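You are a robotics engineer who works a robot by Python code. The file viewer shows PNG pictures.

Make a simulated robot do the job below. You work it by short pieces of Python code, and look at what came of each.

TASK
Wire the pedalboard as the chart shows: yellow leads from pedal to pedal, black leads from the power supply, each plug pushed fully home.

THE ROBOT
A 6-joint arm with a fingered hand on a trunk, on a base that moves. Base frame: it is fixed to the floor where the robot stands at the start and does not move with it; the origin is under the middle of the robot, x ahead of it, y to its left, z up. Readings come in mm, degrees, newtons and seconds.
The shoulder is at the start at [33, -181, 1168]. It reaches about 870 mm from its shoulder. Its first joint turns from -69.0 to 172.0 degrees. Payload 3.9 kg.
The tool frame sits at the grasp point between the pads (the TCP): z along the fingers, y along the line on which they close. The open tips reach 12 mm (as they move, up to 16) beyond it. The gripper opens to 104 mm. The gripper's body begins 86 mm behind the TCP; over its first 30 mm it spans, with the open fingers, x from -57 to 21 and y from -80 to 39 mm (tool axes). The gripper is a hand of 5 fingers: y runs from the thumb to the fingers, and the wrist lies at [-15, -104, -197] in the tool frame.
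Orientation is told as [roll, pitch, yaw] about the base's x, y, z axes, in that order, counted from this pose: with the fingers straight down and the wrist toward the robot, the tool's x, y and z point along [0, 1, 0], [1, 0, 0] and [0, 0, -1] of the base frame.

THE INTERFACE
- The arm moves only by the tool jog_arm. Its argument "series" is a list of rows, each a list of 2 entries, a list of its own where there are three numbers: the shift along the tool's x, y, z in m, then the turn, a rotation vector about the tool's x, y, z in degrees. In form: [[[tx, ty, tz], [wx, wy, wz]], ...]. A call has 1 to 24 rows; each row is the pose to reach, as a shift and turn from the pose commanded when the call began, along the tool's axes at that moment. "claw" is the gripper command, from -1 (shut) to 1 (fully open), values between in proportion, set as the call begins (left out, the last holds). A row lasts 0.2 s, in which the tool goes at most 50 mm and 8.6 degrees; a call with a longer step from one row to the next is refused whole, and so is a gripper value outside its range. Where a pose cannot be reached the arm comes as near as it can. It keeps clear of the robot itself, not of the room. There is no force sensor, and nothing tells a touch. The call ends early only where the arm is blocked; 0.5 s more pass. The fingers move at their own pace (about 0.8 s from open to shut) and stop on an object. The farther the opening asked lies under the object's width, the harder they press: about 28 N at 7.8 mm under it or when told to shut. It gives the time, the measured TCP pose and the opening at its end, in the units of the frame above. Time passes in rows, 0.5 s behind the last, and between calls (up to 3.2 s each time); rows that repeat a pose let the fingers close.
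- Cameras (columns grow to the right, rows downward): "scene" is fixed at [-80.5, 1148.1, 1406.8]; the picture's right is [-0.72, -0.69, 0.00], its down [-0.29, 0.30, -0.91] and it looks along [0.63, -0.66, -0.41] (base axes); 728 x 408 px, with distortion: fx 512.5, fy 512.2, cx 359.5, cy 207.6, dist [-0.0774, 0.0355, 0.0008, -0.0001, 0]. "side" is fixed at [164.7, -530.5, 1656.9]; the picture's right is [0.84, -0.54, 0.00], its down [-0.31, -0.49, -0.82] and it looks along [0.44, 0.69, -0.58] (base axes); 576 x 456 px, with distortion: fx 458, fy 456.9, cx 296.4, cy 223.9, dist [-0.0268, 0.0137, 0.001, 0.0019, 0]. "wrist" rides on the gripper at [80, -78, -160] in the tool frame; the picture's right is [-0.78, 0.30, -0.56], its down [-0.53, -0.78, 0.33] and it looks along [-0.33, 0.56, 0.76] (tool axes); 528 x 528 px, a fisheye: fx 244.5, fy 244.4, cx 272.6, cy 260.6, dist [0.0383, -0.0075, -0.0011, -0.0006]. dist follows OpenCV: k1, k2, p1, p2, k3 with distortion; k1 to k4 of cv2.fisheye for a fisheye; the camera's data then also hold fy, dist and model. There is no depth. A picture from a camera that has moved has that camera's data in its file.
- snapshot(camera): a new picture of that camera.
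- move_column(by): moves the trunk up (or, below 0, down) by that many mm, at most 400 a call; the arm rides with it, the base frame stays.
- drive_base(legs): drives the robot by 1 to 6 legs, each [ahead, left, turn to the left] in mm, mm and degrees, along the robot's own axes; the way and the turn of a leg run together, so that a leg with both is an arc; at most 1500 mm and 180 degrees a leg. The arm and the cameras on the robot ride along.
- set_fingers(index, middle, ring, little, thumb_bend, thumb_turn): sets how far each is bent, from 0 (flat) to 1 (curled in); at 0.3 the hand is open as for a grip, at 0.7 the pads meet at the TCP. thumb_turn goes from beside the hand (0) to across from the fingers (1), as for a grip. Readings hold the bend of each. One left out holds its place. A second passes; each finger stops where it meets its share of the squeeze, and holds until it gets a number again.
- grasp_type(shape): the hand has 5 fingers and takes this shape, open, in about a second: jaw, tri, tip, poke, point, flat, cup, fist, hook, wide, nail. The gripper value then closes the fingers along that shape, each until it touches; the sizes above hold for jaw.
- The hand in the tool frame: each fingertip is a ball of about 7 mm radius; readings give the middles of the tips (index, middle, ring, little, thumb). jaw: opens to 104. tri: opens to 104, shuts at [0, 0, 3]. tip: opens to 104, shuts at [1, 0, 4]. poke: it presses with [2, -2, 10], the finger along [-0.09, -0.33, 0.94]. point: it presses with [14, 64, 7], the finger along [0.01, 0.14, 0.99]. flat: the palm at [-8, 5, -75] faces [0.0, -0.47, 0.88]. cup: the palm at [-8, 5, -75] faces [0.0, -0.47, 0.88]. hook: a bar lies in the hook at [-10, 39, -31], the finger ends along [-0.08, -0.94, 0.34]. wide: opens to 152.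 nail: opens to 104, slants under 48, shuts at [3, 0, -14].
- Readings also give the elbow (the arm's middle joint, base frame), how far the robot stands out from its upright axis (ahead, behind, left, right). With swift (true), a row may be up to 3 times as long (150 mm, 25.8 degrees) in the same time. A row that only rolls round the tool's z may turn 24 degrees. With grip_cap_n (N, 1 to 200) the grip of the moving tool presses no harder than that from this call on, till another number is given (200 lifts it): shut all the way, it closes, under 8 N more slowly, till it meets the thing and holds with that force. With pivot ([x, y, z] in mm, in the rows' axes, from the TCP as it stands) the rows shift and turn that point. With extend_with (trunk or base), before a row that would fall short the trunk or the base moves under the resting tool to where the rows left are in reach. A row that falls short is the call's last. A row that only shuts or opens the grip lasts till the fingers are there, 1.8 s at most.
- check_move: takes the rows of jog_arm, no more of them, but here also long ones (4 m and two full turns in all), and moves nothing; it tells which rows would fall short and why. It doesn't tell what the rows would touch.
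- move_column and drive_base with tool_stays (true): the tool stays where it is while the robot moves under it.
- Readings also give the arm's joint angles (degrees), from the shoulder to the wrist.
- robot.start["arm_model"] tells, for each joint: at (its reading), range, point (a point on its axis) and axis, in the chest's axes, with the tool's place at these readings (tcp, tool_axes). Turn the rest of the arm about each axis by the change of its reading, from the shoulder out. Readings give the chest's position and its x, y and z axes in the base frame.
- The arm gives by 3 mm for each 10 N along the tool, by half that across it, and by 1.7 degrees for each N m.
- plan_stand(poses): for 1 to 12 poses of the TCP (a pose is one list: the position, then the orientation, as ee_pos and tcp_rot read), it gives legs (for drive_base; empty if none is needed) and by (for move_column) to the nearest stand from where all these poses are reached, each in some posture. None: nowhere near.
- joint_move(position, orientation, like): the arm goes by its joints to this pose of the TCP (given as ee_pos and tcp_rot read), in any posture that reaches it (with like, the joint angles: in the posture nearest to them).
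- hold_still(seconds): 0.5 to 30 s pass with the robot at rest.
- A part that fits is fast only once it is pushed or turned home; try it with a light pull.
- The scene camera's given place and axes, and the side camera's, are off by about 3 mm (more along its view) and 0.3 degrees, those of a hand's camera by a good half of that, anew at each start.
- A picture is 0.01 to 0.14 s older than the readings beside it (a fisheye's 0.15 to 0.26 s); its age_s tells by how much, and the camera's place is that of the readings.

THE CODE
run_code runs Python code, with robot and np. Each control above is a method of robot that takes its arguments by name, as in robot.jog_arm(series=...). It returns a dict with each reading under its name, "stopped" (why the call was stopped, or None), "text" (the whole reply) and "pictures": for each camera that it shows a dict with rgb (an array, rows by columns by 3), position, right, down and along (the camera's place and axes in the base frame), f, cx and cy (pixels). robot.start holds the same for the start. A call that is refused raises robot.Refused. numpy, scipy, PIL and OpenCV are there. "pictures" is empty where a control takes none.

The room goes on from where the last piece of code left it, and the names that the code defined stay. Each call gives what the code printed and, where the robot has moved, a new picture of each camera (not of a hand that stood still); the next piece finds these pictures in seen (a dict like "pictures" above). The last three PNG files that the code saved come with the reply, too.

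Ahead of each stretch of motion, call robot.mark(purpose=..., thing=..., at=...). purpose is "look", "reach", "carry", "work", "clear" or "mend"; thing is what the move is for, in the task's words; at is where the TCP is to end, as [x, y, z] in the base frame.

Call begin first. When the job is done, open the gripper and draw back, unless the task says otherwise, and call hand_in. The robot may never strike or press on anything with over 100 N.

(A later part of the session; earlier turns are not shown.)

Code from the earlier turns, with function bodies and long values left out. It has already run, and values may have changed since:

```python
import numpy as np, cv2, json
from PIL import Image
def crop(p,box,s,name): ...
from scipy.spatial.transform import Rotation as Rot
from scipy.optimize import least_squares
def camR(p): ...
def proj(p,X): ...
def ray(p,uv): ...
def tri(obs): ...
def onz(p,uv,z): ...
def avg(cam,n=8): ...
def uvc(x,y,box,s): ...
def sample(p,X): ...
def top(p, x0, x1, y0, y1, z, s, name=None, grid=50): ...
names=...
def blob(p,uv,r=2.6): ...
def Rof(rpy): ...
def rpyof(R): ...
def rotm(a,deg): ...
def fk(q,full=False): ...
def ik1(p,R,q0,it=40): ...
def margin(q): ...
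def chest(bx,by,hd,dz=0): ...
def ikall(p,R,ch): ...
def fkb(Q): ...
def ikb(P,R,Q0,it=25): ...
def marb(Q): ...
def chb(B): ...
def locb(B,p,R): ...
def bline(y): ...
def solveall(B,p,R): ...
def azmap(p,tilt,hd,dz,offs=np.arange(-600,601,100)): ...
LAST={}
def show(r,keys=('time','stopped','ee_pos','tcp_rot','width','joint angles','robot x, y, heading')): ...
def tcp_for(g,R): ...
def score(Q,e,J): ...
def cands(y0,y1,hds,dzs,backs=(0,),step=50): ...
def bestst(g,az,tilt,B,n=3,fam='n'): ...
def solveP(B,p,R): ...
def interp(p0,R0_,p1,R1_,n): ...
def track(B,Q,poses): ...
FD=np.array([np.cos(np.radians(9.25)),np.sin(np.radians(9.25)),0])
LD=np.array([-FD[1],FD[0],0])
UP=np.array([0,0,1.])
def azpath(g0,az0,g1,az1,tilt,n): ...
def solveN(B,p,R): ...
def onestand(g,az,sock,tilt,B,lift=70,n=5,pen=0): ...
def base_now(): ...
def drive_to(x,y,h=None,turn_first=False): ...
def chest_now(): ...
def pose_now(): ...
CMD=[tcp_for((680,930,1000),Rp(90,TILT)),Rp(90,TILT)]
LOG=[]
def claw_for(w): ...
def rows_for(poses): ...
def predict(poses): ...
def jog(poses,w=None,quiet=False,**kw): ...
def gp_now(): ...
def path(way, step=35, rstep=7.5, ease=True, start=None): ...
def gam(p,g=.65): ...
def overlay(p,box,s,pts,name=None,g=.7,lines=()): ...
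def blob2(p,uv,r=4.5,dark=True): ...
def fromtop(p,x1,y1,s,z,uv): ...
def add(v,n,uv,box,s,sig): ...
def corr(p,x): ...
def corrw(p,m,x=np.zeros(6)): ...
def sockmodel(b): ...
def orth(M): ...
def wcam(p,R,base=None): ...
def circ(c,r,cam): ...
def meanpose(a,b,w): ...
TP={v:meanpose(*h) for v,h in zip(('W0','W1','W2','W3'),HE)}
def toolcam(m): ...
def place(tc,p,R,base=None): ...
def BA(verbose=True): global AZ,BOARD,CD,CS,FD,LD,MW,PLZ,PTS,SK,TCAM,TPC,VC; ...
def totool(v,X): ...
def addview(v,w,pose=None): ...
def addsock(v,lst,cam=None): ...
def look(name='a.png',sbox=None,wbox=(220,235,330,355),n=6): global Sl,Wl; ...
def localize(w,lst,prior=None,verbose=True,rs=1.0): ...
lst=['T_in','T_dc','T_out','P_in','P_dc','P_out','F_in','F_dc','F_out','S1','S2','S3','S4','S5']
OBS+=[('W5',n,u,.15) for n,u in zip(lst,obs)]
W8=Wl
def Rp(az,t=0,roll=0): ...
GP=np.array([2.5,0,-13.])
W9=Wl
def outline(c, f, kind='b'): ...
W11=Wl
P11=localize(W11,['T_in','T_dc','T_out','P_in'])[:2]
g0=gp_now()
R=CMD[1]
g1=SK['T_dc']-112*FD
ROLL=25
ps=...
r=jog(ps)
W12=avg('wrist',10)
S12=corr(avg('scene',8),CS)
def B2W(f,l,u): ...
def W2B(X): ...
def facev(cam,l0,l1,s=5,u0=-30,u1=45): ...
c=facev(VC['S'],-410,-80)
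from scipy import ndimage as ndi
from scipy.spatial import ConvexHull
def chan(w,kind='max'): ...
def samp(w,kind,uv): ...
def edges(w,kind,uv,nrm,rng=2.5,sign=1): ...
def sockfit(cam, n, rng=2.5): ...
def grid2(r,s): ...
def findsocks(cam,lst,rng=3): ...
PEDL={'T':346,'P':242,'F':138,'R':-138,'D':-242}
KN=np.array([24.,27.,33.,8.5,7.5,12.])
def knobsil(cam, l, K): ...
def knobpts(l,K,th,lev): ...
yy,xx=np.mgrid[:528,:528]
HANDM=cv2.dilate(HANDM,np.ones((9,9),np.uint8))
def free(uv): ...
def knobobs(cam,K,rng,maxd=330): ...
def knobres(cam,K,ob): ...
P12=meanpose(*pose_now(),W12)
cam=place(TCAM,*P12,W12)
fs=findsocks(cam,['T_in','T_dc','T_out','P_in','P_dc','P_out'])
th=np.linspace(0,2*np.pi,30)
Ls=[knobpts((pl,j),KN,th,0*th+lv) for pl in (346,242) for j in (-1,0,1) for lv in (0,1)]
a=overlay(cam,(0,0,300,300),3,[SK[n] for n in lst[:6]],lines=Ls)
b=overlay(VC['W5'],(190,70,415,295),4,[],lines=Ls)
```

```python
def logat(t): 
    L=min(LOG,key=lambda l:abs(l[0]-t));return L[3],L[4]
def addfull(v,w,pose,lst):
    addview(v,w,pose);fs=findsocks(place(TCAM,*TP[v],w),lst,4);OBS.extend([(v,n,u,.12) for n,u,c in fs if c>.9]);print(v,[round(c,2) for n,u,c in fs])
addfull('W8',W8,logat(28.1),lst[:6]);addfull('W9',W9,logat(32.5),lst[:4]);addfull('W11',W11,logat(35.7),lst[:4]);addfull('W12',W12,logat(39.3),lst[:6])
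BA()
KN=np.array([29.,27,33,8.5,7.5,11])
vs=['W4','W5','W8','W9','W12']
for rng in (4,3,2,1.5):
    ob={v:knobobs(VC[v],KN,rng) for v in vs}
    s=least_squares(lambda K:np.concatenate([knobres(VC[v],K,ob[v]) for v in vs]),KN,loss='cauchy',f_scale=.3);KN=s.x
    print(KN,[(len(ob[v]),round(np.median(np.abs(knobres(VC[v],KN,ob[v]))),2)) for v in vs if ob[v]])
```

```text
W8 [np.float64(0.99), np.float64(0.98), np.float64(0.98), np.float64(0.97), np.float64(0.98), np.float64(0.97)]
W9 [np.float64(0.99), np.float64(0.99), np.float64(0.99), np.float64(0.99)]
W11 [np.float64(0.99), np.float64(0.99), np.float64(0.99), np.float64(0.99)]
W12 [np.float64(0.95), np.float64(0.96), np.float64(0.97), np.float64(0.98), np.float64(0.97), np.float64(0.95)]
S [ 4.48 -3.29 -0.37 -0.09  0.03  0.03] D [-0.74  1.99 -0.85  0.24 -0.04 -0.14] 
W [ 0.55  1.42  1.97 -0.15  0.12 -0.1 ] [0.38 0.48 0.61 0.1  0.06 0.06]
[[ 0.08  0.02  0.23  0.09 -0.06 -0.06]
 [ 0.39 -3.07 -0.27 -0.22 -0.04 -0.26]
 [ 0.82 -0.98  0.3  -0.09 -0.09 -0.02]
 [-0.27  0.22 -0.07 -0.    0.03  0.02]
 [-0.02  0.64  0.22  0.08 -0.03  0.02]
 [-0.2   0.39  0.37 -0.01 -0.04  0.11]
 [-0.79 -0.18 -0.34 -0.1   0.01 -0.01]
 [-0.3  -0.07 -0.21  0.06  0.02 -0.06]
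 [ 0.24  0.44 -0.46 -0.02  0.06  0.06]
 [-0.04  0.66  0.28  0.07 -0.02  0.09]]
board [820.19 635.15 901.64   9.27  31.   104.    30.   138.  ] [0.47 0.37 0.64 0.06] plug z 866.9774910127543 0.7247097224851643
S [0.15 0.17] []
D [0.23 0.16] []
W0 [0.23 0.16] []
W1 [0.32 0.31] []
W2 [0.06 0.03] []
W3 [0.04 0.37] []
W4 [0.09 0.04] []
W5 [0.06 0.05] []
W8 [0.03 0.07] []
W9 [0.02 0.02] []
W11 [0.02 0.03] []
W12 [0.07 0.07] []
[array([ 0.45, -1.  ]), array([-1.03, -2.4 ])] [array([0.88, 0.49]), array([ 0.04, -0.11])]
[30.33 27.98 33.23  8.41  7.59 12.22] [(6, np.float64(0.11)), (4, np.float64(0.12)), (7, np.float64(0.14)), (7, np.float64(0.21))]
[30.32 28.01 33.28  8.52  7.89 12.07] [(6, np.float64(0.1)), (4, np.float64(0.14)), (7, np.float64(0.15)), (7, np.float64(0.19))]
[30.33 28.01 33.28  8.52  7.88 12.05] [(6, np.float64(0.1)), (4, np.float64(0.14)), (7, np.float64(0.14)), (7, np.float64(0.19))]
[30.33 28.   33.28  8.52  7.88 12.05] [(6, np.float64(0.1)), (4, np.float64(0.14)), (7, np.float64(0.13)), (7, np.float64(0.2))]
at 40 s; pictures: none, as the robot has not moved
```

```python
def loc2(w,socks=None,prior=None,verbose=True,sp=1.5):
    p0,R0_=meanpose(*pose_now(),w) if prior is None else prior
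    cam=place(TCAM,p0,R0_,w);fs=[]
    if socks is None:
        socks=[n for n in names if n not in DONE and free(proj(cam,SK[n]))[0] and np.linalg.norm(SK[n]-cam['position'])<380 and -(cam['position']-SK[n])@FD/np.linalg.norm(SK[n]-cam['position'])>.13]
    if socks: fs=[(n,u) for n,u,c in findsocks(cam,socks,3.5) if c>.92]
    X=np.array([SK[n] for n,u in fs]);U=np.array([u for n,u in fs])
    un=lambda x:(p0+x[:3],Rot.from_rotvec(x[3:],degrees=True).as_matrix()@R0_);x=np.zeros(6);ob=[]
    def f(x):
        c=place(TCAM,*un(x),w);return np.r_[((proj(c,X)-U)/.1).ravel() if fs else [],knobres(c,KN,ob)/.45,x/np.array([sp,sp,sp,.16,.16,.16])]
    if fs: x=least_squares(f,x,loss='soft_l1',f_scale=1.5).x
    for rng in ((2,1.5) if len(fs)>2 else (4.5,3,2,1.5)):
        ob=knobobs(place(TCAM,*un(x),w),KN,rng);x=least_squares(f,x,loss='soft_l1',f_scale=1).x
    p,R=un(x);c=place(TCAM,p,R,w)
    if verbose:
        d=p-CMD[0];kr=knobres(c,KN,ob)
        print('loc-read',x,'| loc-cmd FLU',np.array([d@FD,d@LD,d[2]]),Rot.from_matrix(R@CMD[1].T).as_rotvec(degrees=True),'| socks',len(fs),np.abs(proj(c,X)-U).max().round(2) if fs else '','knobs',len(ob),np.median(np.abs(kr)).round(2) if ob else '')
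    return p,R
DONE=set()
PL={'b':dict(r=5.1,L=28,pin=9.5,ch='max',sg=1),'y':dict(r=6.5,L=30,pin=27,ch='yel',sg=-1)}
def dirv(yaw,pit): y,p=np.radians([yaw,pit]);return np.array([np.cos(y)*np.cos(p),np.sin(y)*np.cos(p),np.sin(p)])
def plugedges(cam,c,f,r,kind,mask):
    L=PL[kind]['L'];v=c-cam['position'];n=np.cross(f,v);n/=np.linalg.norm(n);b=np.cross(n,f);b*=np.sign(b@v)
    X=[];N=[];a=np.arange(-L+1.5,-1,1.25)
    for s in (1,-1):
        P=c+a[:,None]*f+s*r*n;X.append(P);N.append(np.tile(s*n,(len(a),1)))
    lat=np.array([-.85,-.72,.72,.85]) if kind=='b' else np.array([-.8,-.5,-.2,.2,.5,.8])
    sg=1 if (v@f<0 and kind=='b') else -1
    X.append(c+r*(lat[:,None]*n+sg*np.sqrt(1-lat**2)[:,None]*b) if not(kind=='y' and v@f<0) else c+r*(lat[:,None]*n+0*b));N.append(np.tile(f,(len(lat),1)))
    X=np.vstack(X);N=np.vstack(N);return X,N
def fitplug(cam,par,x0,sig,kind='b',occl=None,rngs=(3,2,1.5),name=None):
    # par(x)->(c,f); x0, sig: prior
    x=np.r_[x0,PL[kind]['r']];xp=x.copy();sg=np.r_[sig,.3]
    for rng in rngs:
        X,N=plugedges(cam,*par(x),x[-1],kind,None);uv=proj(cam,X);n2=proj(cam,X+.3*N)-uv
        t=proj(cam,X+.3*par(x)[1])-uv;t/=np.linalg.norm(t,axis=1,keepdims=True);side=np.abs(N@par(x)[1])<.5
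        n2[side]-=t[side]*(n2[side]*t[side]).sum(1,keepdims=True);n2/=np.linalg.norm(n2,axis=1,keepdims=True)
        d,s=edges(cam,PL[kind]['ch'],uv,n2,rng,PL[kind]['sg']);k=s>6
        if occl is not None: k&=~occl(uv)
        U=uv+d[:,None]*n2;wt=np.clip(s/25,.3,1)
        def f(x): return np.r_[(((proj(cam,plugedges(cam,*par(x),x[-1],kind,None)[0])-U)*n2).sum(1)*wt)[k]/.25,(x-xp)/sg]
        so=least_squares(f,x,loss='soft_l1',f_scale=1);x=so.x
    c,f_=par(x);res=((proj(cam,plugedges(cam,c,f_,x[-1],kind,None)[0])-U)*n2).sum(1)[k]
    u=proj(cam,c-10*f_)[0].round().astype(int);h=40 if kind=='b' else 55;box=(u[0]-h,u[1]-h,u[0]+h,u[1]+h);sc=720//(2*h)
    im=overlay(cam,box,sc,[],lines=[outline(c,f_,kind)(cam)])
    for q in U[k]: cv2.circle(im,tuple(np.round((q-box[:2]+.5)*sc-.5).astype(int).tolist()),2,(255,0,0),-1)
    if name: Image.fromarray(im).save(name)
    return x,c,f_,im,np.median(np.abs(res))
def thumbocc(wt,ft=None):
    ft=np.array(LAST['fingertips']) if ft is None else ft;u=proj(wt,ft[4])[0];return lambda uv:np.hypot(*(uv-u).T)<14.5
def inhand(w,y0,z0,yaw0,pit0,x0=18.5,sig=(2,2,.05,5,.05),kind='b',gx=3.5,ft=None):
    wt=place(TCAM,np.zeros(3),np.eye(3),w)
    def par(x):
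        f=dirv(x[3],x[4]);return np.array([gx,x[1],x[2]])+f*(x[0]-gx),f
    return fitplug(wt,par,[x0,y0,z0,yaw0,pit0],sig,kind,thumbocc(wt,ft))
P11=loc2(W11,prior=TP['W11']);P12=loc2(W12)
z0=(P11[1].T@(np.r_[P11[0][:2],PLZ]-P11[0]))[2];print('z0',z0)
x1,c1,f1,im1,e1=inhand(W11,-2,z0,-3,0,ft=np.array([[0,0,0]]*4+[[2.5,-12.5,-15.9]]));print(x1,e1)
x2,c2,f2,im2,e2=inhand(W12,-2,z0,-3,0);print(x2,e2)
Image.fromarray(np.hstack([im1,im2])).save('a.png')
```

```text
loc-read [ 0.35  0.46 -0.6  -0.02  0.01  0.05] | loc-cmd FLU [  5.33 -44.7  -36.66] [-17.36 -20.67  79.64] | socks 4 0.05 knobs 0 
loc-read [ 0.08  0.72 -0.16 -0.01 -0.04  0.03] | loc-cmd FLU [ 0.63  0.52 -0.02] [-0.07  0.18 -0.15] | socks 6 0.23 knobs 7 0.14
z0 -13.250190453861569
[ 18.2   -1.28 -13.25  -3.8    0.     5.41] 0.07801305156143995
[ 19.9   -1.99 -13.25  -3.59   0.     5.43] 0.09781762057187023
at 40 s; pictures: a.png
```

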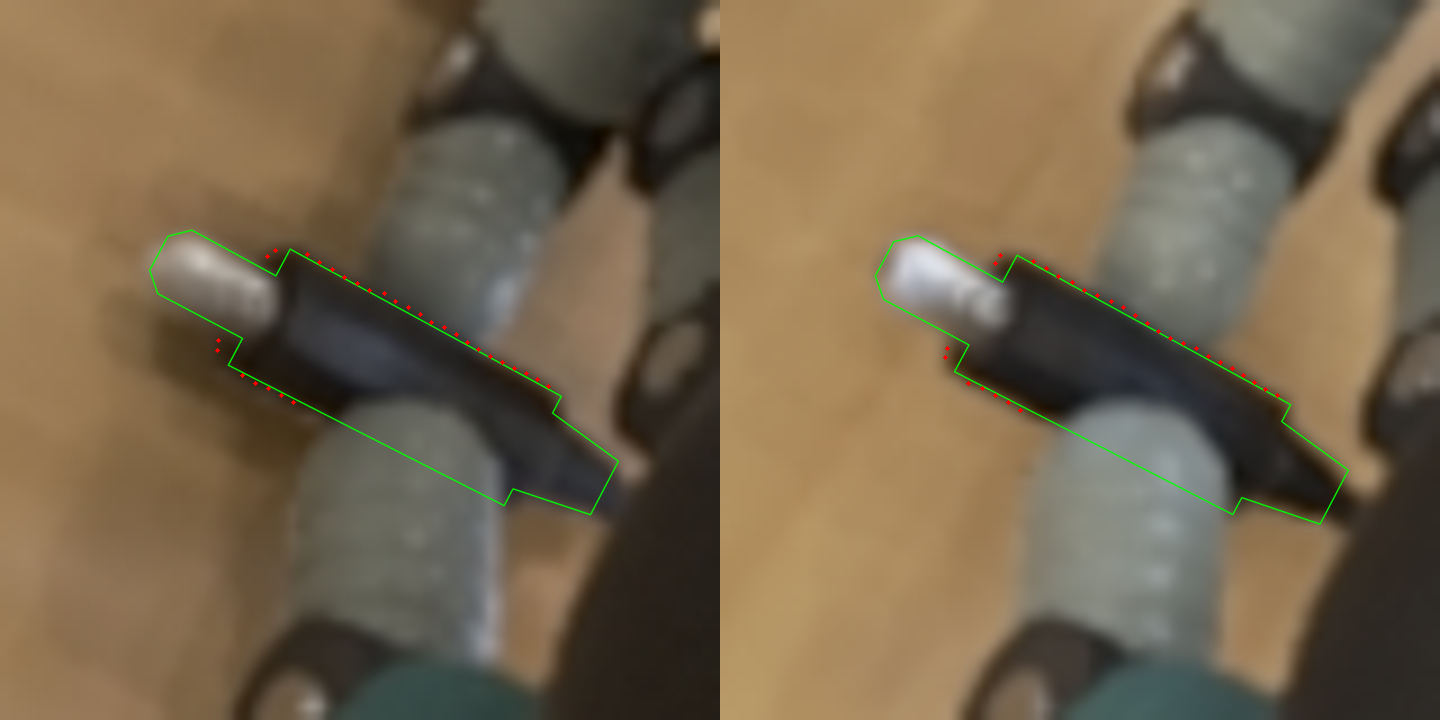

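```python
S12=corr(S12,np.zeros(6));S12.update({k:VC['S'][k] for k in ('position','right','down','along')})
def fixS(p,v='S'):
    q=dict(p);q.update({k:VC[v][k] for k in ('position','right','down','along')});return q
ims=[]
for dz in (-1.5,0,1.5):
    x2,c2,f2,im2,e2=inhand(W12,-2,z0+dz,-3,0)
    cw=P12[0]+P12[1]@c2;fw=P12[1]@f2;print(dz,x2,W2B(cw+9.5*fw)-W2B(SK['T_dc']))
    u=proj(S12,cw-14*fw)[0].round().astype(int);th=np.linspace(0,2*np.pi,20)[:,None];n1=np.cross(fw,UP);n2=np.cross(fw,n1)
    ims.append(overlay(S12,(u[0]-15,u[1]-12,u[0]+15,u[1]+14),20,[cw-36*fw],g=.5,lines=[cw-28*fw+5.3*(n1*np.cos(th)+n2*np.sin(th)),outline(cw,fw)(S12)]))
Image.fromarray(np.hstack(ims)).save('a.png')
```

```text
-1.5 [ 20.5   -2.73 -14.75  -3.56   0.     5.38] [-84.64   4.79   3.85]
0 [ 19.9   -1.99 -13.25  -3.59   0.     5.43] [-85.25   4.73   2.17]
1.5 [ 19.3   -1.25 -11.75  -3.62   0.     5.48] [-85.86   4.67   0.49]
at 40 s; pictures: a.png
```

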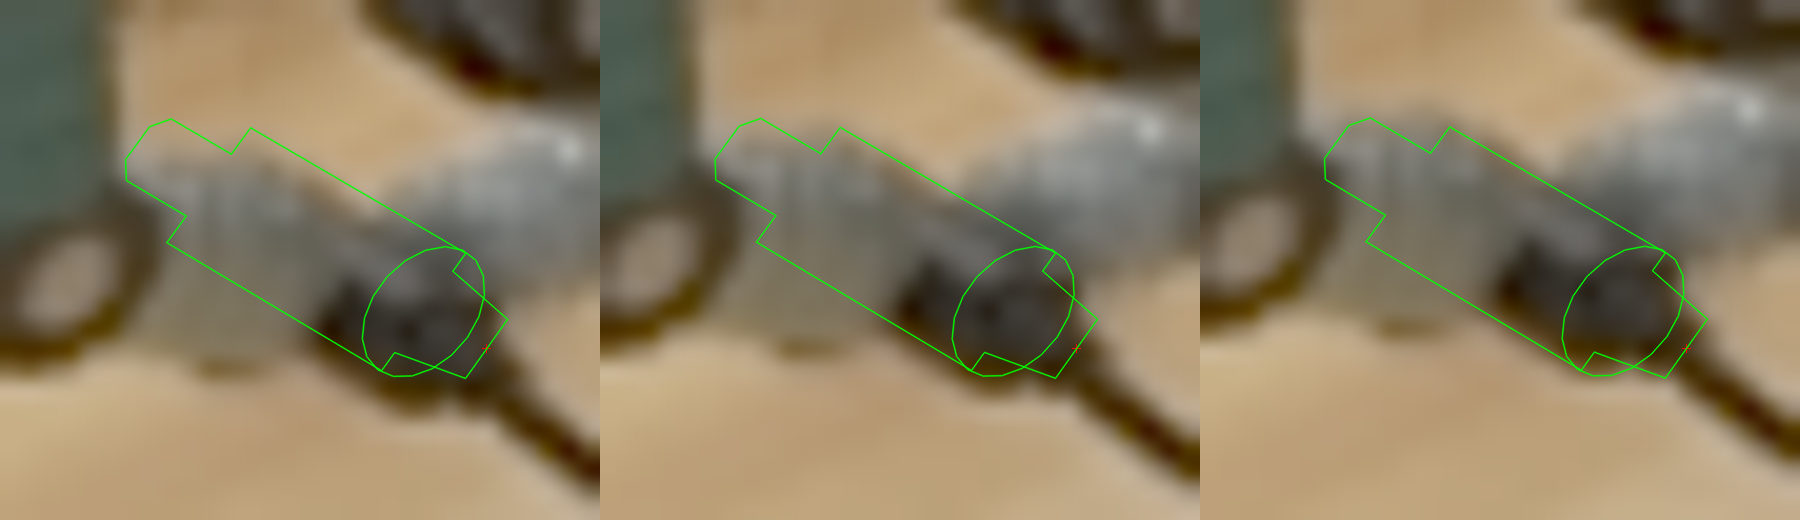

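```python
def align(f,roll):
    R=Rp(AZ,0,roll);a=R@f;ax=np.cross(a,FD);return Rot.from_rotvec(ax/max(np.linalg.norm(ax),1e-9)*np.arcsin(np.linalg.norm(ax))).as_matrix()@R
def cmd_for(pv,Rv,P):
    # command that brings the visually measured pose P to (pv,Rv)
    return pv-(P[0]-CMD[0]),CMD[1]@P[1].T@Rv
def goal(sock,c,f,gap,roll,du=0,dl=0):
    R=align(f,roll);return SK[sock]-gap*FD+du*UP+dl*LD-R@c,R
def lin(p,R,step=12,rstep=4,ease=True): return path([(p+R@GP,R)],step=step,rstep=rstep,ease=ease)
x2,c2,f2,im2,e2=inhand(W12,-2,z0+1.3,-3,0)
ps=lin(*cmd_for(*goal('T_dc',c2,f2,9.5+13,25),P12),step=16);print(len(ps),predict(ps))
robot.mark(purpose='carry',thing='black lead plug to TUNER DC',at=[float(v) for v in ps[-1][0]])
r=jog(ps);print(r['fingertips'])
W13=avg('wrist',8);S13=fixS(avg('scene',6));P13=loc2(W13)
x3,c3,f3,im3,e3=inhand(W13,-2,z0+1.3,-3,0);print(x3,e3)
def report(P,c,f,sock,kind='b'):
    cw=P[0]+P[1]@c;fw=P[1]@f;print('tip-socket FLU',W2B(cw+PL[kind]['pin']*fw)-W2B(SK[sock]),'front',W2B(cw)-W2B(SK[sock]),'dir L,U deg',np.degrees([fw@LD,fw[2]]));return cw,fw
def sceneview(S,cw,fw,kind='b',s=12,h=30):
    u=proj(S,cw-10*fw)[0].round().astype(int);return overlay(S,(u[0]-h,u[1]-h,u[0]+h,u[1]+h),s,[],g=.7,lines=[outline(cw,fw,kind)(S)])
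cw,fw=report(P13,c3,f3,'T_dc');Image.fromarray(np.hstack([im3,sceneview(S13,cw,fw)])).save('a.png')
```

```text
6 (array([ 43.,  12.,   0.,  48.,  -1., -98., 120.]), np.float64(7.1))
t 41.3 stopped None pos [721.9 973.8 889.4] err(F,L,U) [ 0.12  0.55 -0.95] rot [-0.11  0.1  -0.07] w 5.5 q [42.6, 12.1, 0.0, 47.5, -1.0, -97.9, 119.7]
[[6.5, 9.1, -13.1], [-7.7, -2.5, -58.2], [-24.5, -4.0, -64.3], [-36.9, -5.3, -69.2], [3.6, -11.7, -14.7]]
loc-read [0.07 0.51 0.03 0.04 0.22 0.07] | loc-cmd FLU [ 0.45 -0.04 -0.43] [-0.1   0.3  -0.01] | socks 0  knobs 7 0.15
[ 19.39  -1.45 -11.95  -3.22   0.     5.44] 0.09278583151330183
tip-socket FLU [-13.12  -0.55  -0.5 ] front [-22.62  -0.51  -0.45] dir L,U deg [-0.22 -0.29]
at 41 s; pictures: scene, wrist, side, a.png
```

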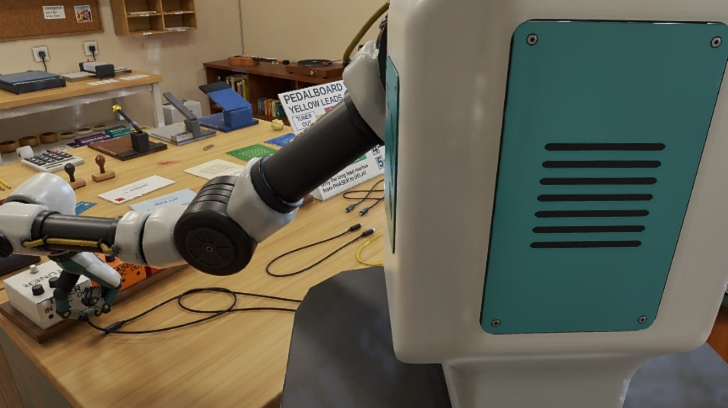

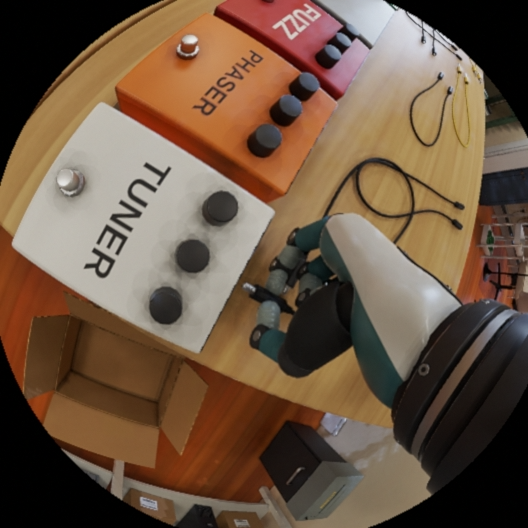

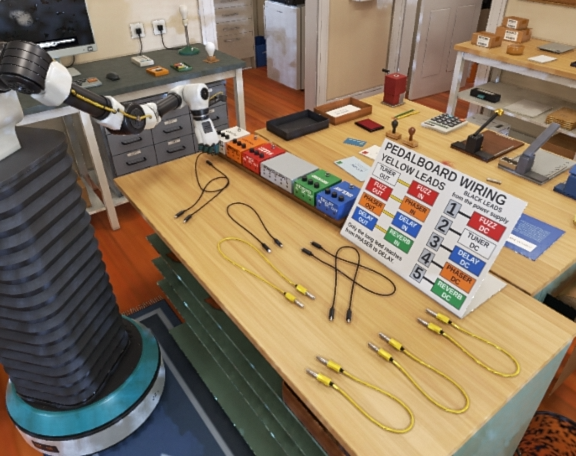

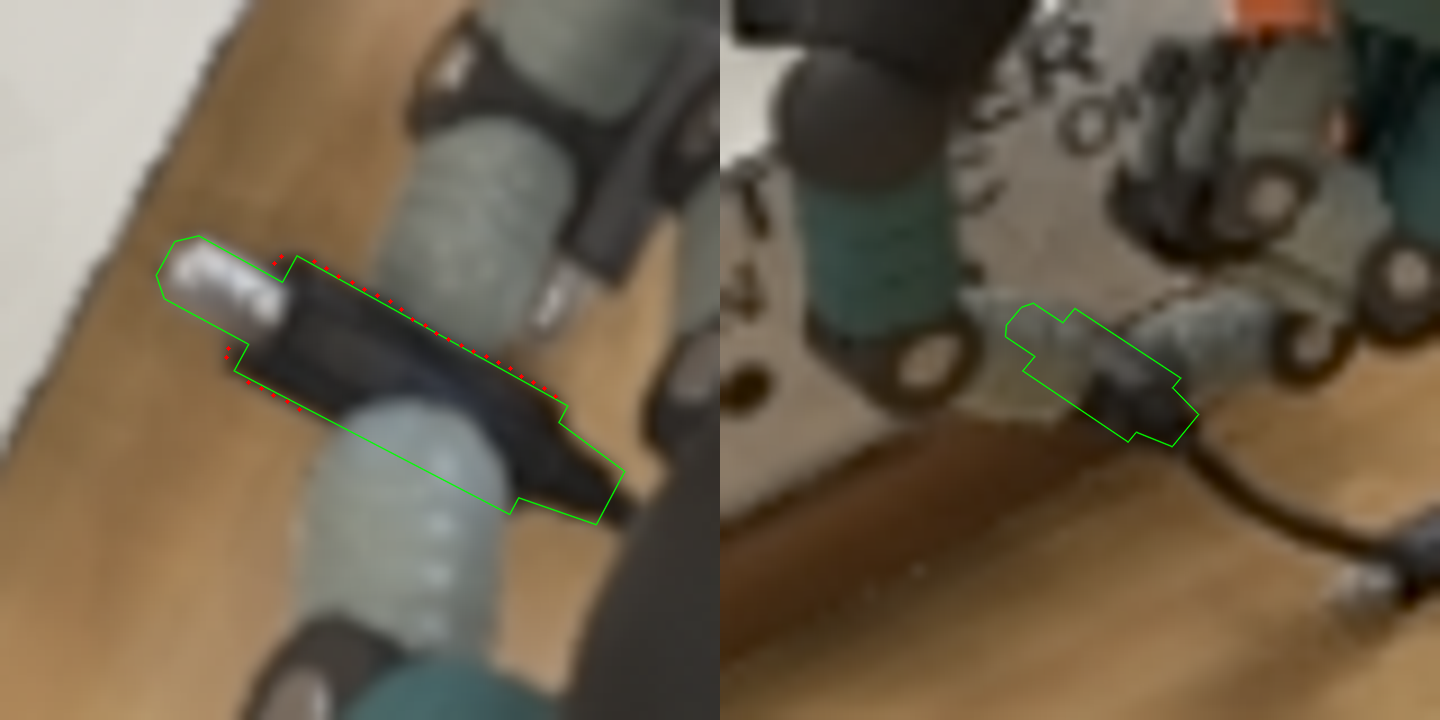

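```python
pa_,Ra=cmd_for(*goal('T_dc',c3,f3,9.5+4,25),P13);pb_,_=cmd_for(*goal('T_dc',c3,f3,4.5,25),P13)
ps=[(CMD[0]+(pa_-CMD[0])*.55,Ra),(pa_,Ra)]+[(pa_+(pb_-pa_)*s,Ra) for s in (.33,.66,1)]
robot.mark(purpose='work',thing='black lead plug into TUNER DC',at=[float(v) for v in pb_])
r=jog(ps);print(r['fingertips'])
def check(sock,z,kind='b',x0=19,gx=3.5,yaw0=-3,y0=-1.5):
    global Wc,Pc,Sc
    Wc=avg('wrist',6);Sc=fixS(avg('scene',4));Pc=loc2(Wc)
    x,c,f,im,e=inhand(Wc,y0,z,yaw0,0,x0=x0,kind=kind,gx=gx);print('in hand',x,round(e,2));cw,fw=report(Pc,c,f,sock,kind)
    b=sceneview(Sc,cw,fw,kind);h=min(len(im),len(b));Image.fromarray(np.hstack([im[:h],b[:h]])).save('a.png');return x,c,f
x4,c4,f4=check('T_dc',z0+1.3)
```

```text
t 42.9 stopped None pos [738.4 975.9 888.7] err(F,L,U) [-1.42 -0.48 -2.01] rot [0.06 0.14 0.19] w 5.1 q [47.8, 12.5, 0.0, 37.9, -1.6, -93.0, 118.3]
[[6.5, 9.1, -13.1], [-7.7, -2.5, -58.2], [-24.5, -4.0, -64.3], [-36.9, -5.3, -69.2], [3.6, -11.7, -14.7]]
loc-read [-0.11  0.04  0.55  0.05  0.15  0.16] | loc-cmd FLU [-0.9  -0.36 -0.91] [0.12 0.35 0.29] | socks 0  knobs 7 0.11
in hand [ 19.    -1.4  -11.95  -3.14  -0.     5.31] 0.1
tip-socket FLU [ 3.28 -0.29 -0.53] front [-6.22 -0.33 -0.53] dir L,U deg [ 0.23 -0.04]
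at 43 s; pictures: scene, wrist, side, a.png
```

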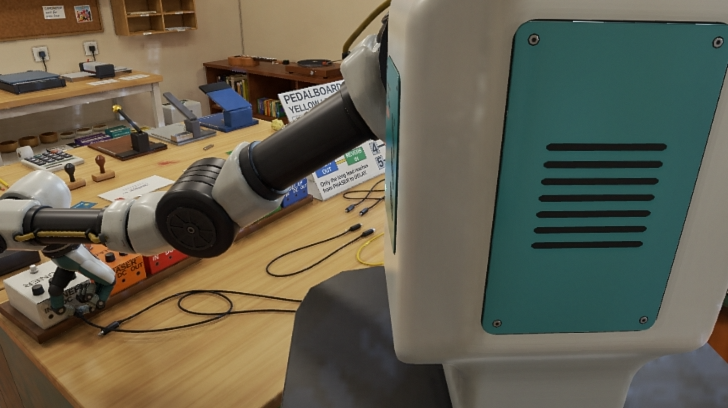

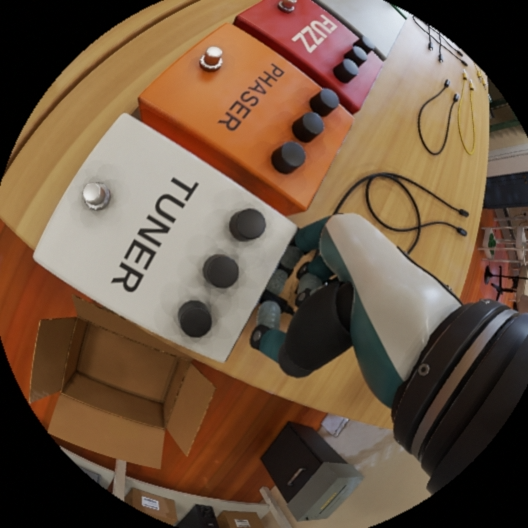

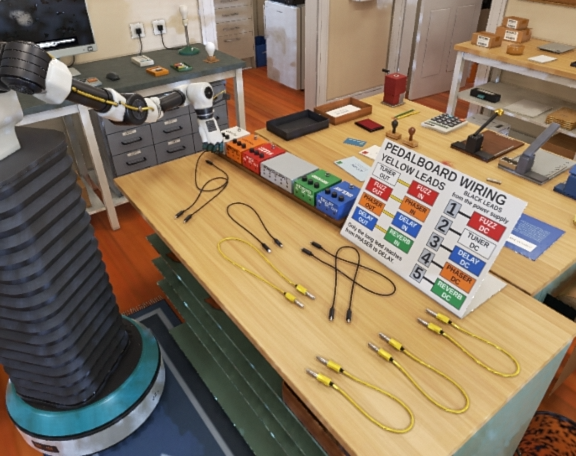

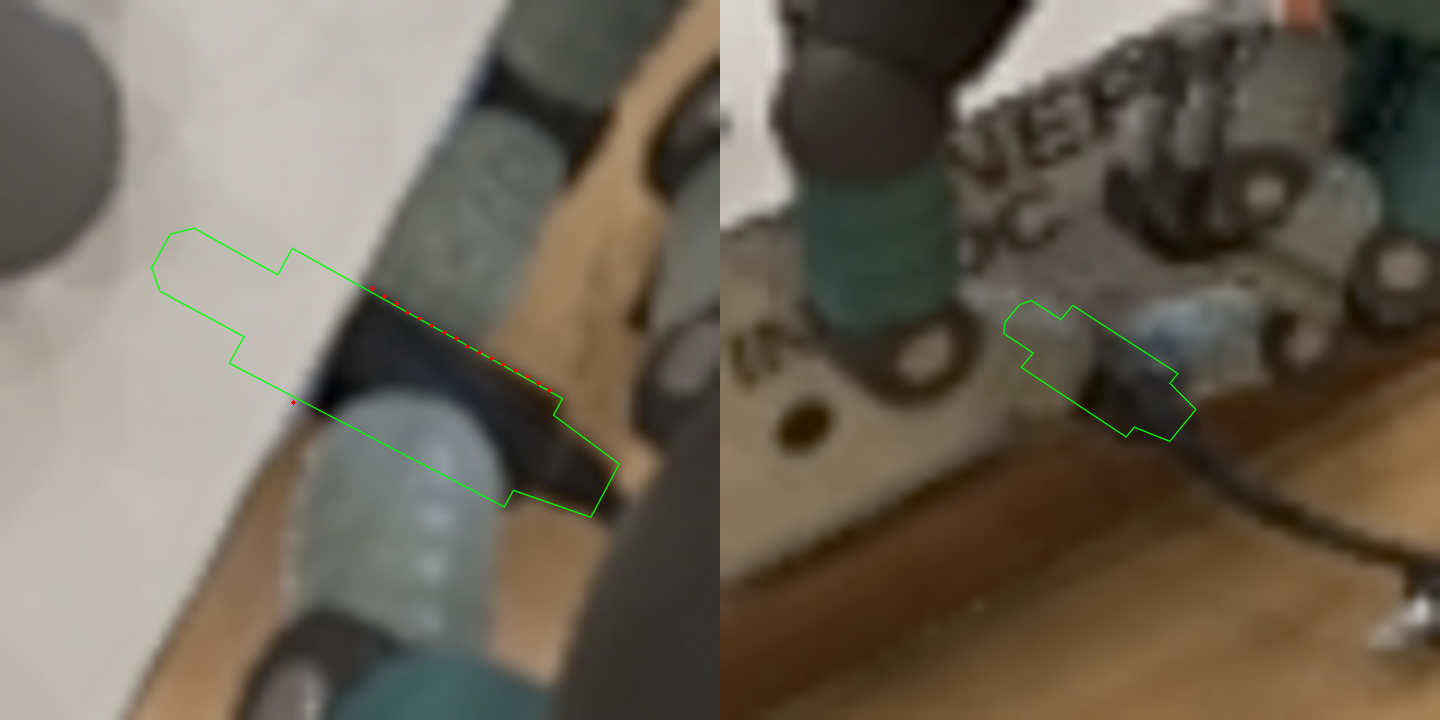

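```python
def plugedges(cam,c,f,r,kind,mask):
    L=PL[kind]['L'];v=c-cam['position'];n=np.cross(f,v);n/=np.linalg.norm(n);b=np.cross(n,f);b*=np.sign(b@v)
    X=[];N=[];a=np.arange(-L+1.5,-1,1.25)
    for s in (1,-1):
        P=c+a[:,None]*f+s*r*n;X.append(P);N.append(np.tile(s*n,(len(a),1)))
    lat=np.array([-.85,-.72,.72,.85]) if kind=='b' else np.array([-.85,-.75,.75,.85])
    sg=1 if v@f<0 else -1
    X.append(c+r*(lat[:,None]*n+sg*np.sqrt(1-lat**2)[:,None]*b));N.append(np.tile(f,(len(lat),1)))
    lat=np.array([-.92,-.86,.86,.92]) if kind=='b' else np.array([-.85,-.7,-.4,-.15,.15,.4,.7,.85])
    sg=-1 if (v-L*f)@f<0 else 1
    X.append(c-L*f+r*(lat[:,None]*n+sg*np.sqrt(1-lat**2)[:,None]*b));N.append(np.tile(-f,(len(lat),1)))
    return np.vstack(X),np.vstack(N)
def pedalocc(P,w):
    cam=place(TCAM,*P,w);ln=proj(cam,B2W(-1.5,np.linspace(-300,420,400),33.3));pin_=proj(cam,B2W(20.,W2B(P[0])[1],33.3))[0]
    behind=W2B(cam['position'])[0]>-12
    def oc(uv):
        if not behind: return np.zeros(len(uv),bool)
        i=np.linalg.norm(uv[:,None]-ln[None],axis=2).argmin(1).clip(1,398);t=ln[i+1]-ln[i-1];cr=lambda d:t[:,0]*d[...,1]-t[:,1]*d[...,0]
        sgn=np.sign(cr(pin_-ln[i]));return cr(uv-ln[i])*sgn/np.linalg.norm(t,axis=1)>-1
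    return oc
def inhand(w,y0,z0,yaw0,pit0,x0=18.5,sig=(2,2,.05,5,.05),kind='b',gx=3.5,ft=None,P=None):
    wt=place(TCAM,np.zeros(3),np.eye(3),w);o1=thumbocc(wt,ft);o2=pedalocc(P,w) if P is not None else (lambda uv:np.zeros(len(uv),bool))
    def par(x):
        f=dirv(x[3],x[4]);return np.array([gx,x[1],x[2]])+f*(x[0]-gx),f
    return fitplug(wt,par,[x0,y0,z0,yaw0,pit0],sig,kind,lambda uv:o1(uv)|o2(uv))
def check(sock,z,kind='b',x0=19,gx=3.5,yaw0=-3,y0=-1.5,name='a.png'):
    global Wc,Pc,Sc
    Wc=avg('wrist',6);Sc=fixS(avg('scene',4));Pc=loc2(Wc)
    x,c,f,im,e=inhand(Wc,y0,z,yaw0,0,x0=x0,kind=kind,gx=gx,P=Pc);print('in hand',x,round(e,2));cw,fw=report(Pc,c,f,sock,kind)
    b=sceneview(Sc,cw,fw,kind);h=min(len(im),len(b));Image.fromarray(np.hstack([im[:h],b[:h]])).save(name);return x,c,f
print(inhand(W13,-1.5,z0+1.3,-3,0,x0=19,P=P13)[0],inhand(Wc,-1.5,z0+1.3,-3,0,x0=19,P=Pc)[0])
p0=CMD[0].copy();d=8.3*FD+.4*UP+.3*LD
r=jog([(p0+d*s,CMD[1]) for s in (.3,.6,.82,1)]);print(r['fingertips'])
x4,c4,f4=check('T_dc',z0+1.3)
```

```text
[ 19.56  -1.39 -11.95  -3.57  -0.     5.4 ] [ 19.83  -1.22 -11.95  -3.84   0.     5.09]
t 44.2 stopped None pos [745.6 977.9 889.5] err(F,L,U) [-2.29  0.04 -1.61] rot [-0.05  0.22  0.13] w 5.1 q [51.1, 12.5, 0.0, 31.7, -2.2, -90.1, 118.0]
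[[6.5, 9.1, -13.1], [-7.7, -2.5, -58.2], [-24.5, -4.0, -64.3], [-36.9, -5.3, -69.2], [3.6, -11.7, -14.7]]
loc-read [-0.93 -0.05  0.29  0.08  0.1   0.11] | loc-cmd FLU [-2.45 -0.16 -0.43] [0.11 0.36 0.22] | socks 0  knobs 8 0.11
in hand [ 18.99  -1.01 -11.95  -1.46  -0.     5.1 ] 0.06
tip-socket FLU [ 9.99 -0.84 -0.13] front [ 0.49 -0.61 -0.  ] dir L,U deg [-1.35 -0.77]
at 44 s; pictures: scene, wrist, side, a.png
```

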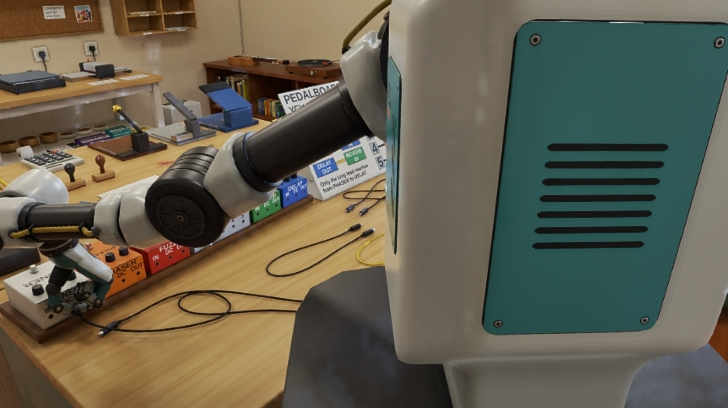

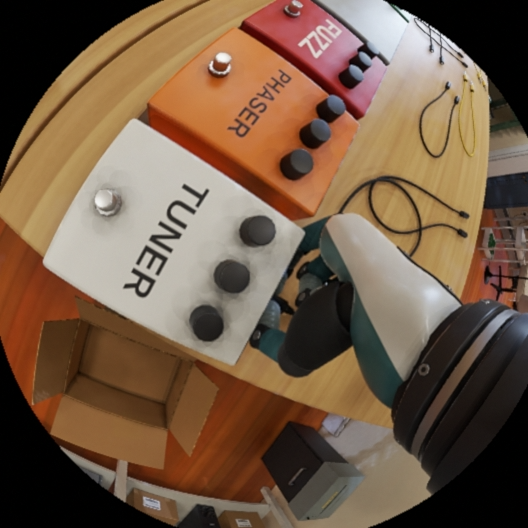

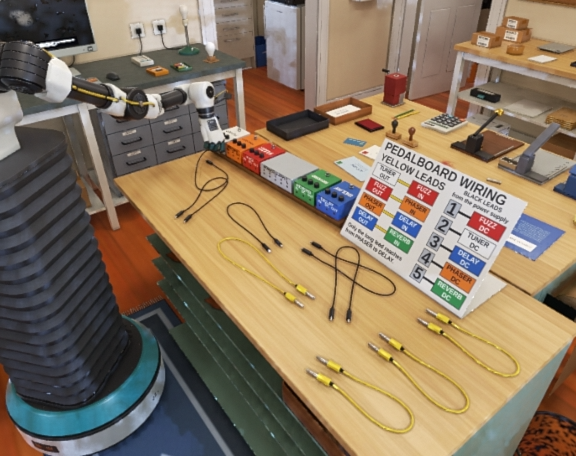

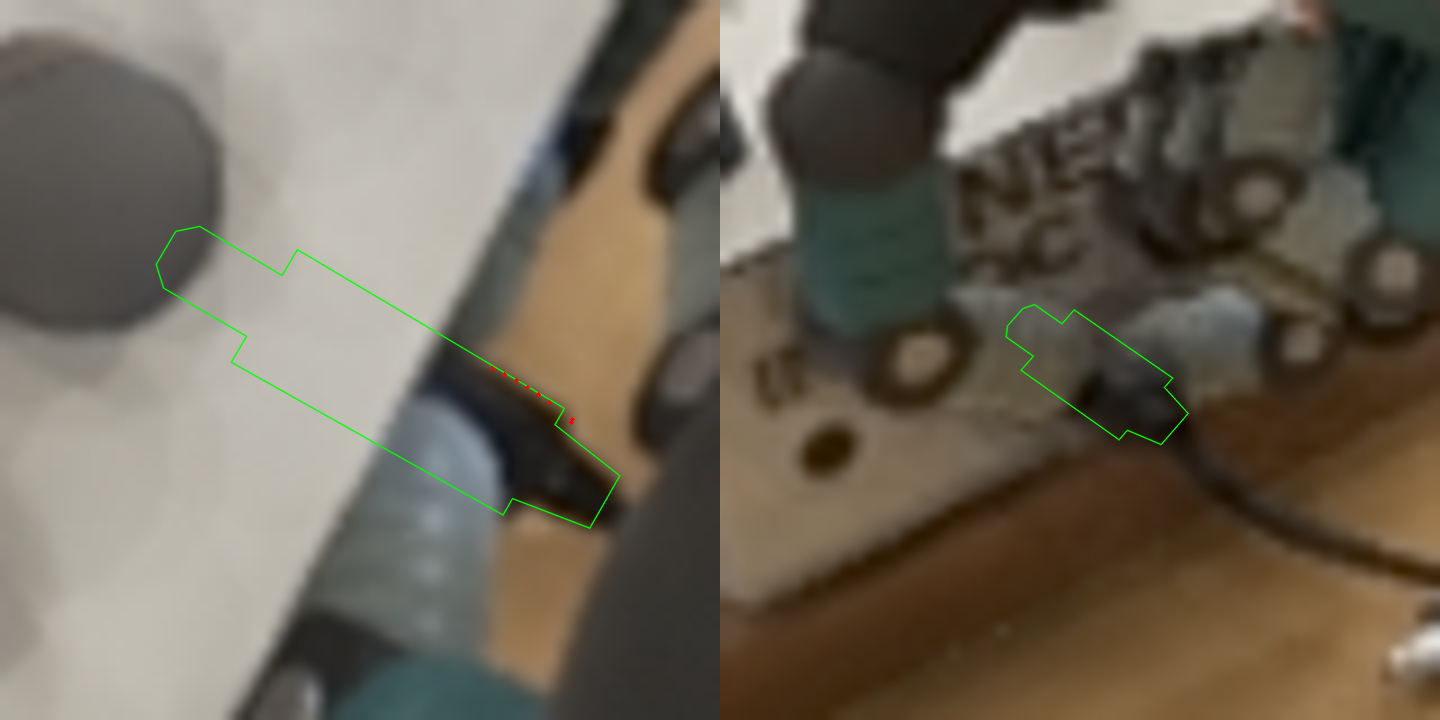

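```python
robot.mark(purpose='work',thing='light pull on plug in TUNER DC',at=[float(v) for v in CMD[0]-3.8*FD])
p0=CMD[0].copy();r=jog([(p0-FD*s,CMD[1]) for s in (2,3.8)]);print(r['fingertips'])
x4,c4,f4=check('T_dc',z0+1.3)
```

```text
t 44.7 stopped None pos [744.1 977.8 891. ] err(F,L,U) [ 0.01  0.18 -0.11] rot [0.07 0.05 0.14] w 5.1 q [49.8, 12.5, 0.0, 34.3, -2.0, -91.2, 118.1]
[[6.5, 9.1, -13.1], [-7.7, -2.5, -58.2], [-24.5, -4.0, -64.3], [-36.9, -5.3, -69.2], [4.2, -11.4, -15.3]]
loc-read [ 0.7   0.51 -0.61  0.04  0.12  0.14] | loc-cmd FLU [ 1.16 -0.11 -0.14] [0.16 0.16 0.22] | socks 0  knobs 8 0.14
in hand [ 19.47  -1.04 -11.95  -2.26   0.     5.09] 0.1
tip-socket FLU [10.25 -0.46  0.41] front [ 0.75 -0.36  0.44] dir L,U deg [-0.63 -0.23]
at 45 s; pictures: scene, wrist, side, a.png
```

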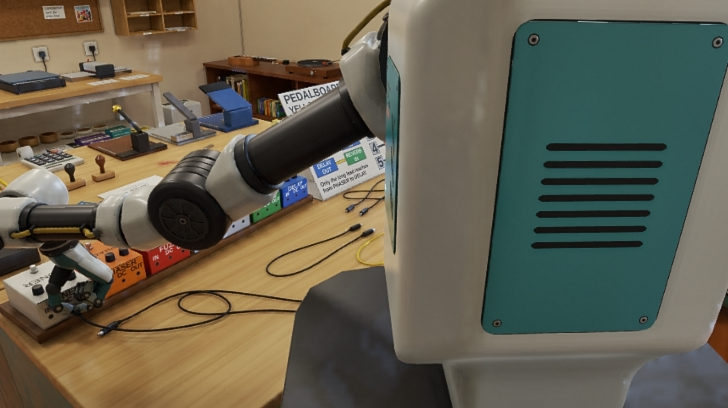

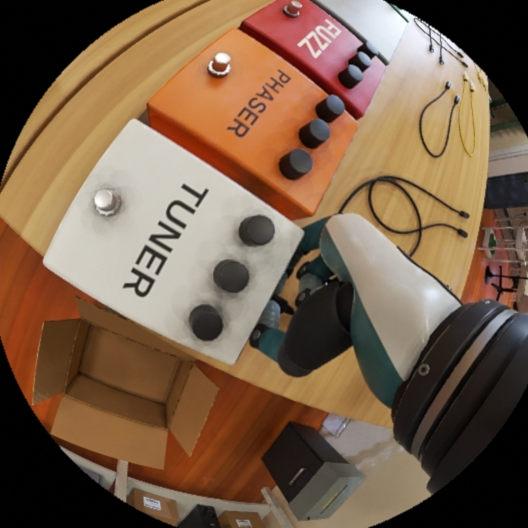

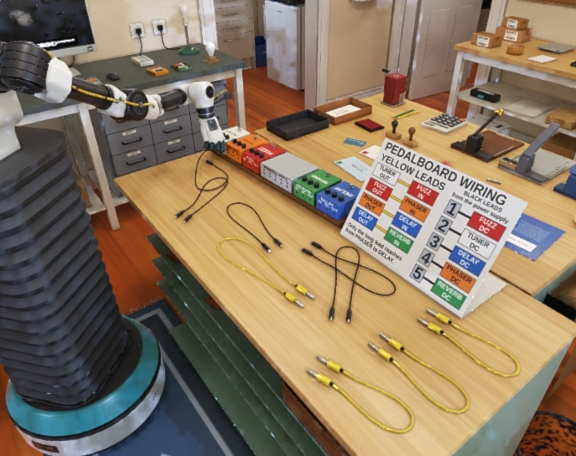

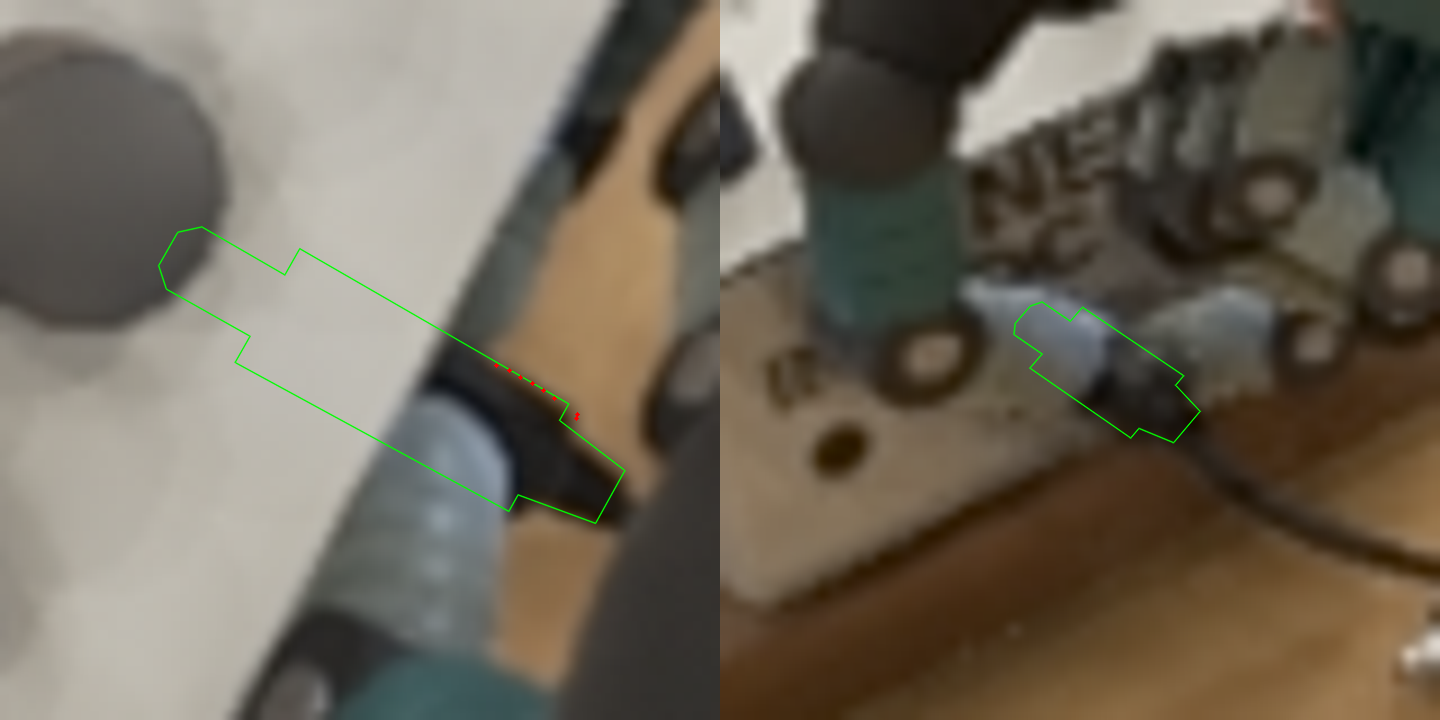

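```python
DONE.add('T_dc')
wt=place(TCAM,np.zeros(3),np.eye(3),W12)
def onx(uv,x): d=ray(wt,uv);return wt['position']+d*(x-wt['position'][0])/d[0]
cam=place(TCAM,*P12,W12)
for nm,a,b in (('thumb IP',(518,722),(1188,572)),('index DIP',(622,288),(1685,522)),('index PIP',(735,125),None)):
    uw=uvc(*a,(170,215),6);print(nm,[onx(uw,x) for x in (11,13,15)])
u=proj(S12,P12[0]+P12[1]@GP)[0];print(u)
def topB(cam,f0,f1,l0,l1,u,s,grid=10):
    ls=l1-(np.arange(int((l1-l0)*s))+.5)/s;fs=f1-(np.arange(int((f1-f0)*s))+.5)/s
    im=np.ascontiguousarray(sample(cam,B2W(fs[:,None],ls[None],u)))
    lab=50 if s<4 else 20
    for l in range(int(np.ceil(l0/grid))*grid,int(l1),grid):
        for f in range(int(np.ceil(f0/grid))*grid,int(f1),grid): cv2.drawMarker(im,(int((l1-l)*s),int((f1-f)*s)),(0,0,255),cv2.MARKER_CROSS,4,1)
        if l%lab==0: cv2.putText(im,str(l),(int((l1-l)*s),12),0,.4,(0,0,255),1)
    for f in range(int(np.ceil(f0/lab))*lab,int(f1),lab): cv2.putText(im,str(f),(2,int((f1-f)*s)),0,.4,(0,0,255),1)
    return im
a=topB(cam,-110,20,250,410,-17,5);b=topB(fixS(avg('scene',6)),-160,20,220,400,PLZ-BOARD[2],3.6)
Image.fromarray(np.hstack([a[:648],b[:648]])).save('a.png')
```

```text
thumb IP [array([ 11.  , -34.39, -23.52]), array([ 13.  , -35.68, -27.54]), array([ 15.  , -36.98, -31.55])]
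index DIP [array([11.  , 29.76, -9.26]), array([ 13.  ,  26.55, -13.7 ]), array([ 15.  ,  23.35, -18.14])]
index PIP [array([ 11.  ,  51.16, -25.03]), array([ 13.  ,  47.32, -29.  ]), array([ 15.  ,  43.48, -32.97])]
[104.16 331.65]
at 45 s; pictures: a.png
```

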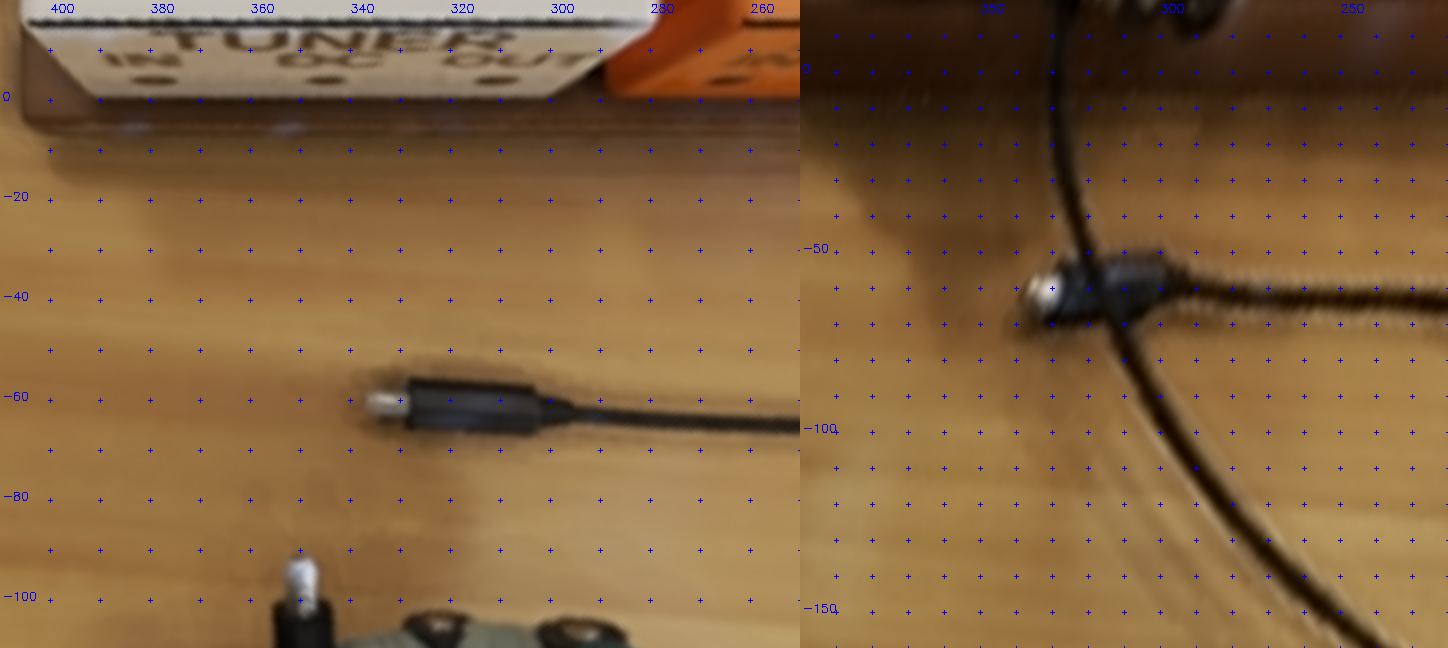

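```python
GP=np.array([3.5,-1,-13.])
def release(w=19,up=22,back=8):
    g0=gp_now();R=CMD[1];d=-R[:,2]*.6+UP*.4;d/=d[2]
    return [(CMD[0].copy(),R)]*2+path([(g0+d*up-FD*back,R)],step=9,ease=False),(g0+d*up-FD*back,R)
ps,st=release()
gh=B2W(-72.,312.,PLZ-BOARD[2]+42)
ps+=path([(st[0]-FD*30+UP*5,Rp(22,0,17)),(gh+UP*10,Rp(65,0,6)),(gh,Rp(100))],step=14,rstep=8,start=st);print(len(ps),predict(ps))
robot.mark(purpose='clear',thing='plug in TUNER DC, on to the other end of the lead',at=[float(v) for v in ps[-1][0]])
r=jog(ps,w=19);print(r['fingertips'])
def survey(name='a.png',half=60,s=7,z=None):
    global Wl,Pl,Cl
    Wl=avg('wrist',6);Pl=loc2(Wl);Cl=place(TCAM,*Pl,Wl);g=gp_now().round(-1)
    return top(Cl,g[0]-half,g[0]+half,g[1]-half,g[1]+half,PLZ if z is None else z,s,name,grid=10)
survey();crop(gam(Wl,.8),(170,130,370,380),4,'b.png')
```

```text
19 (array([ 12.,  17.,   0.,  89.,  -5., -70.,  36.]), np.float64(12.3))
t 49.5 stopped None pos [701. 929. 896.] err(F,L,U) [0.65 0.7  0.02] rot [-0.05 -0.31 -0.  ] w 19.6 q [11.6, 16.5, 0.0, 89.2, -5.1, -70.0, 36.2]
[[2.8, 17.3, -14.3], [-7.7, -3.9, -47.0], [-25.3, -7.1, -54.8], [-37.6, -8.3, -62.3], [2.1, -17.9, -14.6]]
loc-read [ 0.29 -0.99 -0.34 -0.04  0.03  0.02] | loc-cmd FLU [ 0.87 -0.96 -0.41] [-0.14 -0.22  0.  ] | socks 1 0.02 knobs 3 0.11
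at 50 s; pictures: scene, wrist, side, a.png, b.png
```

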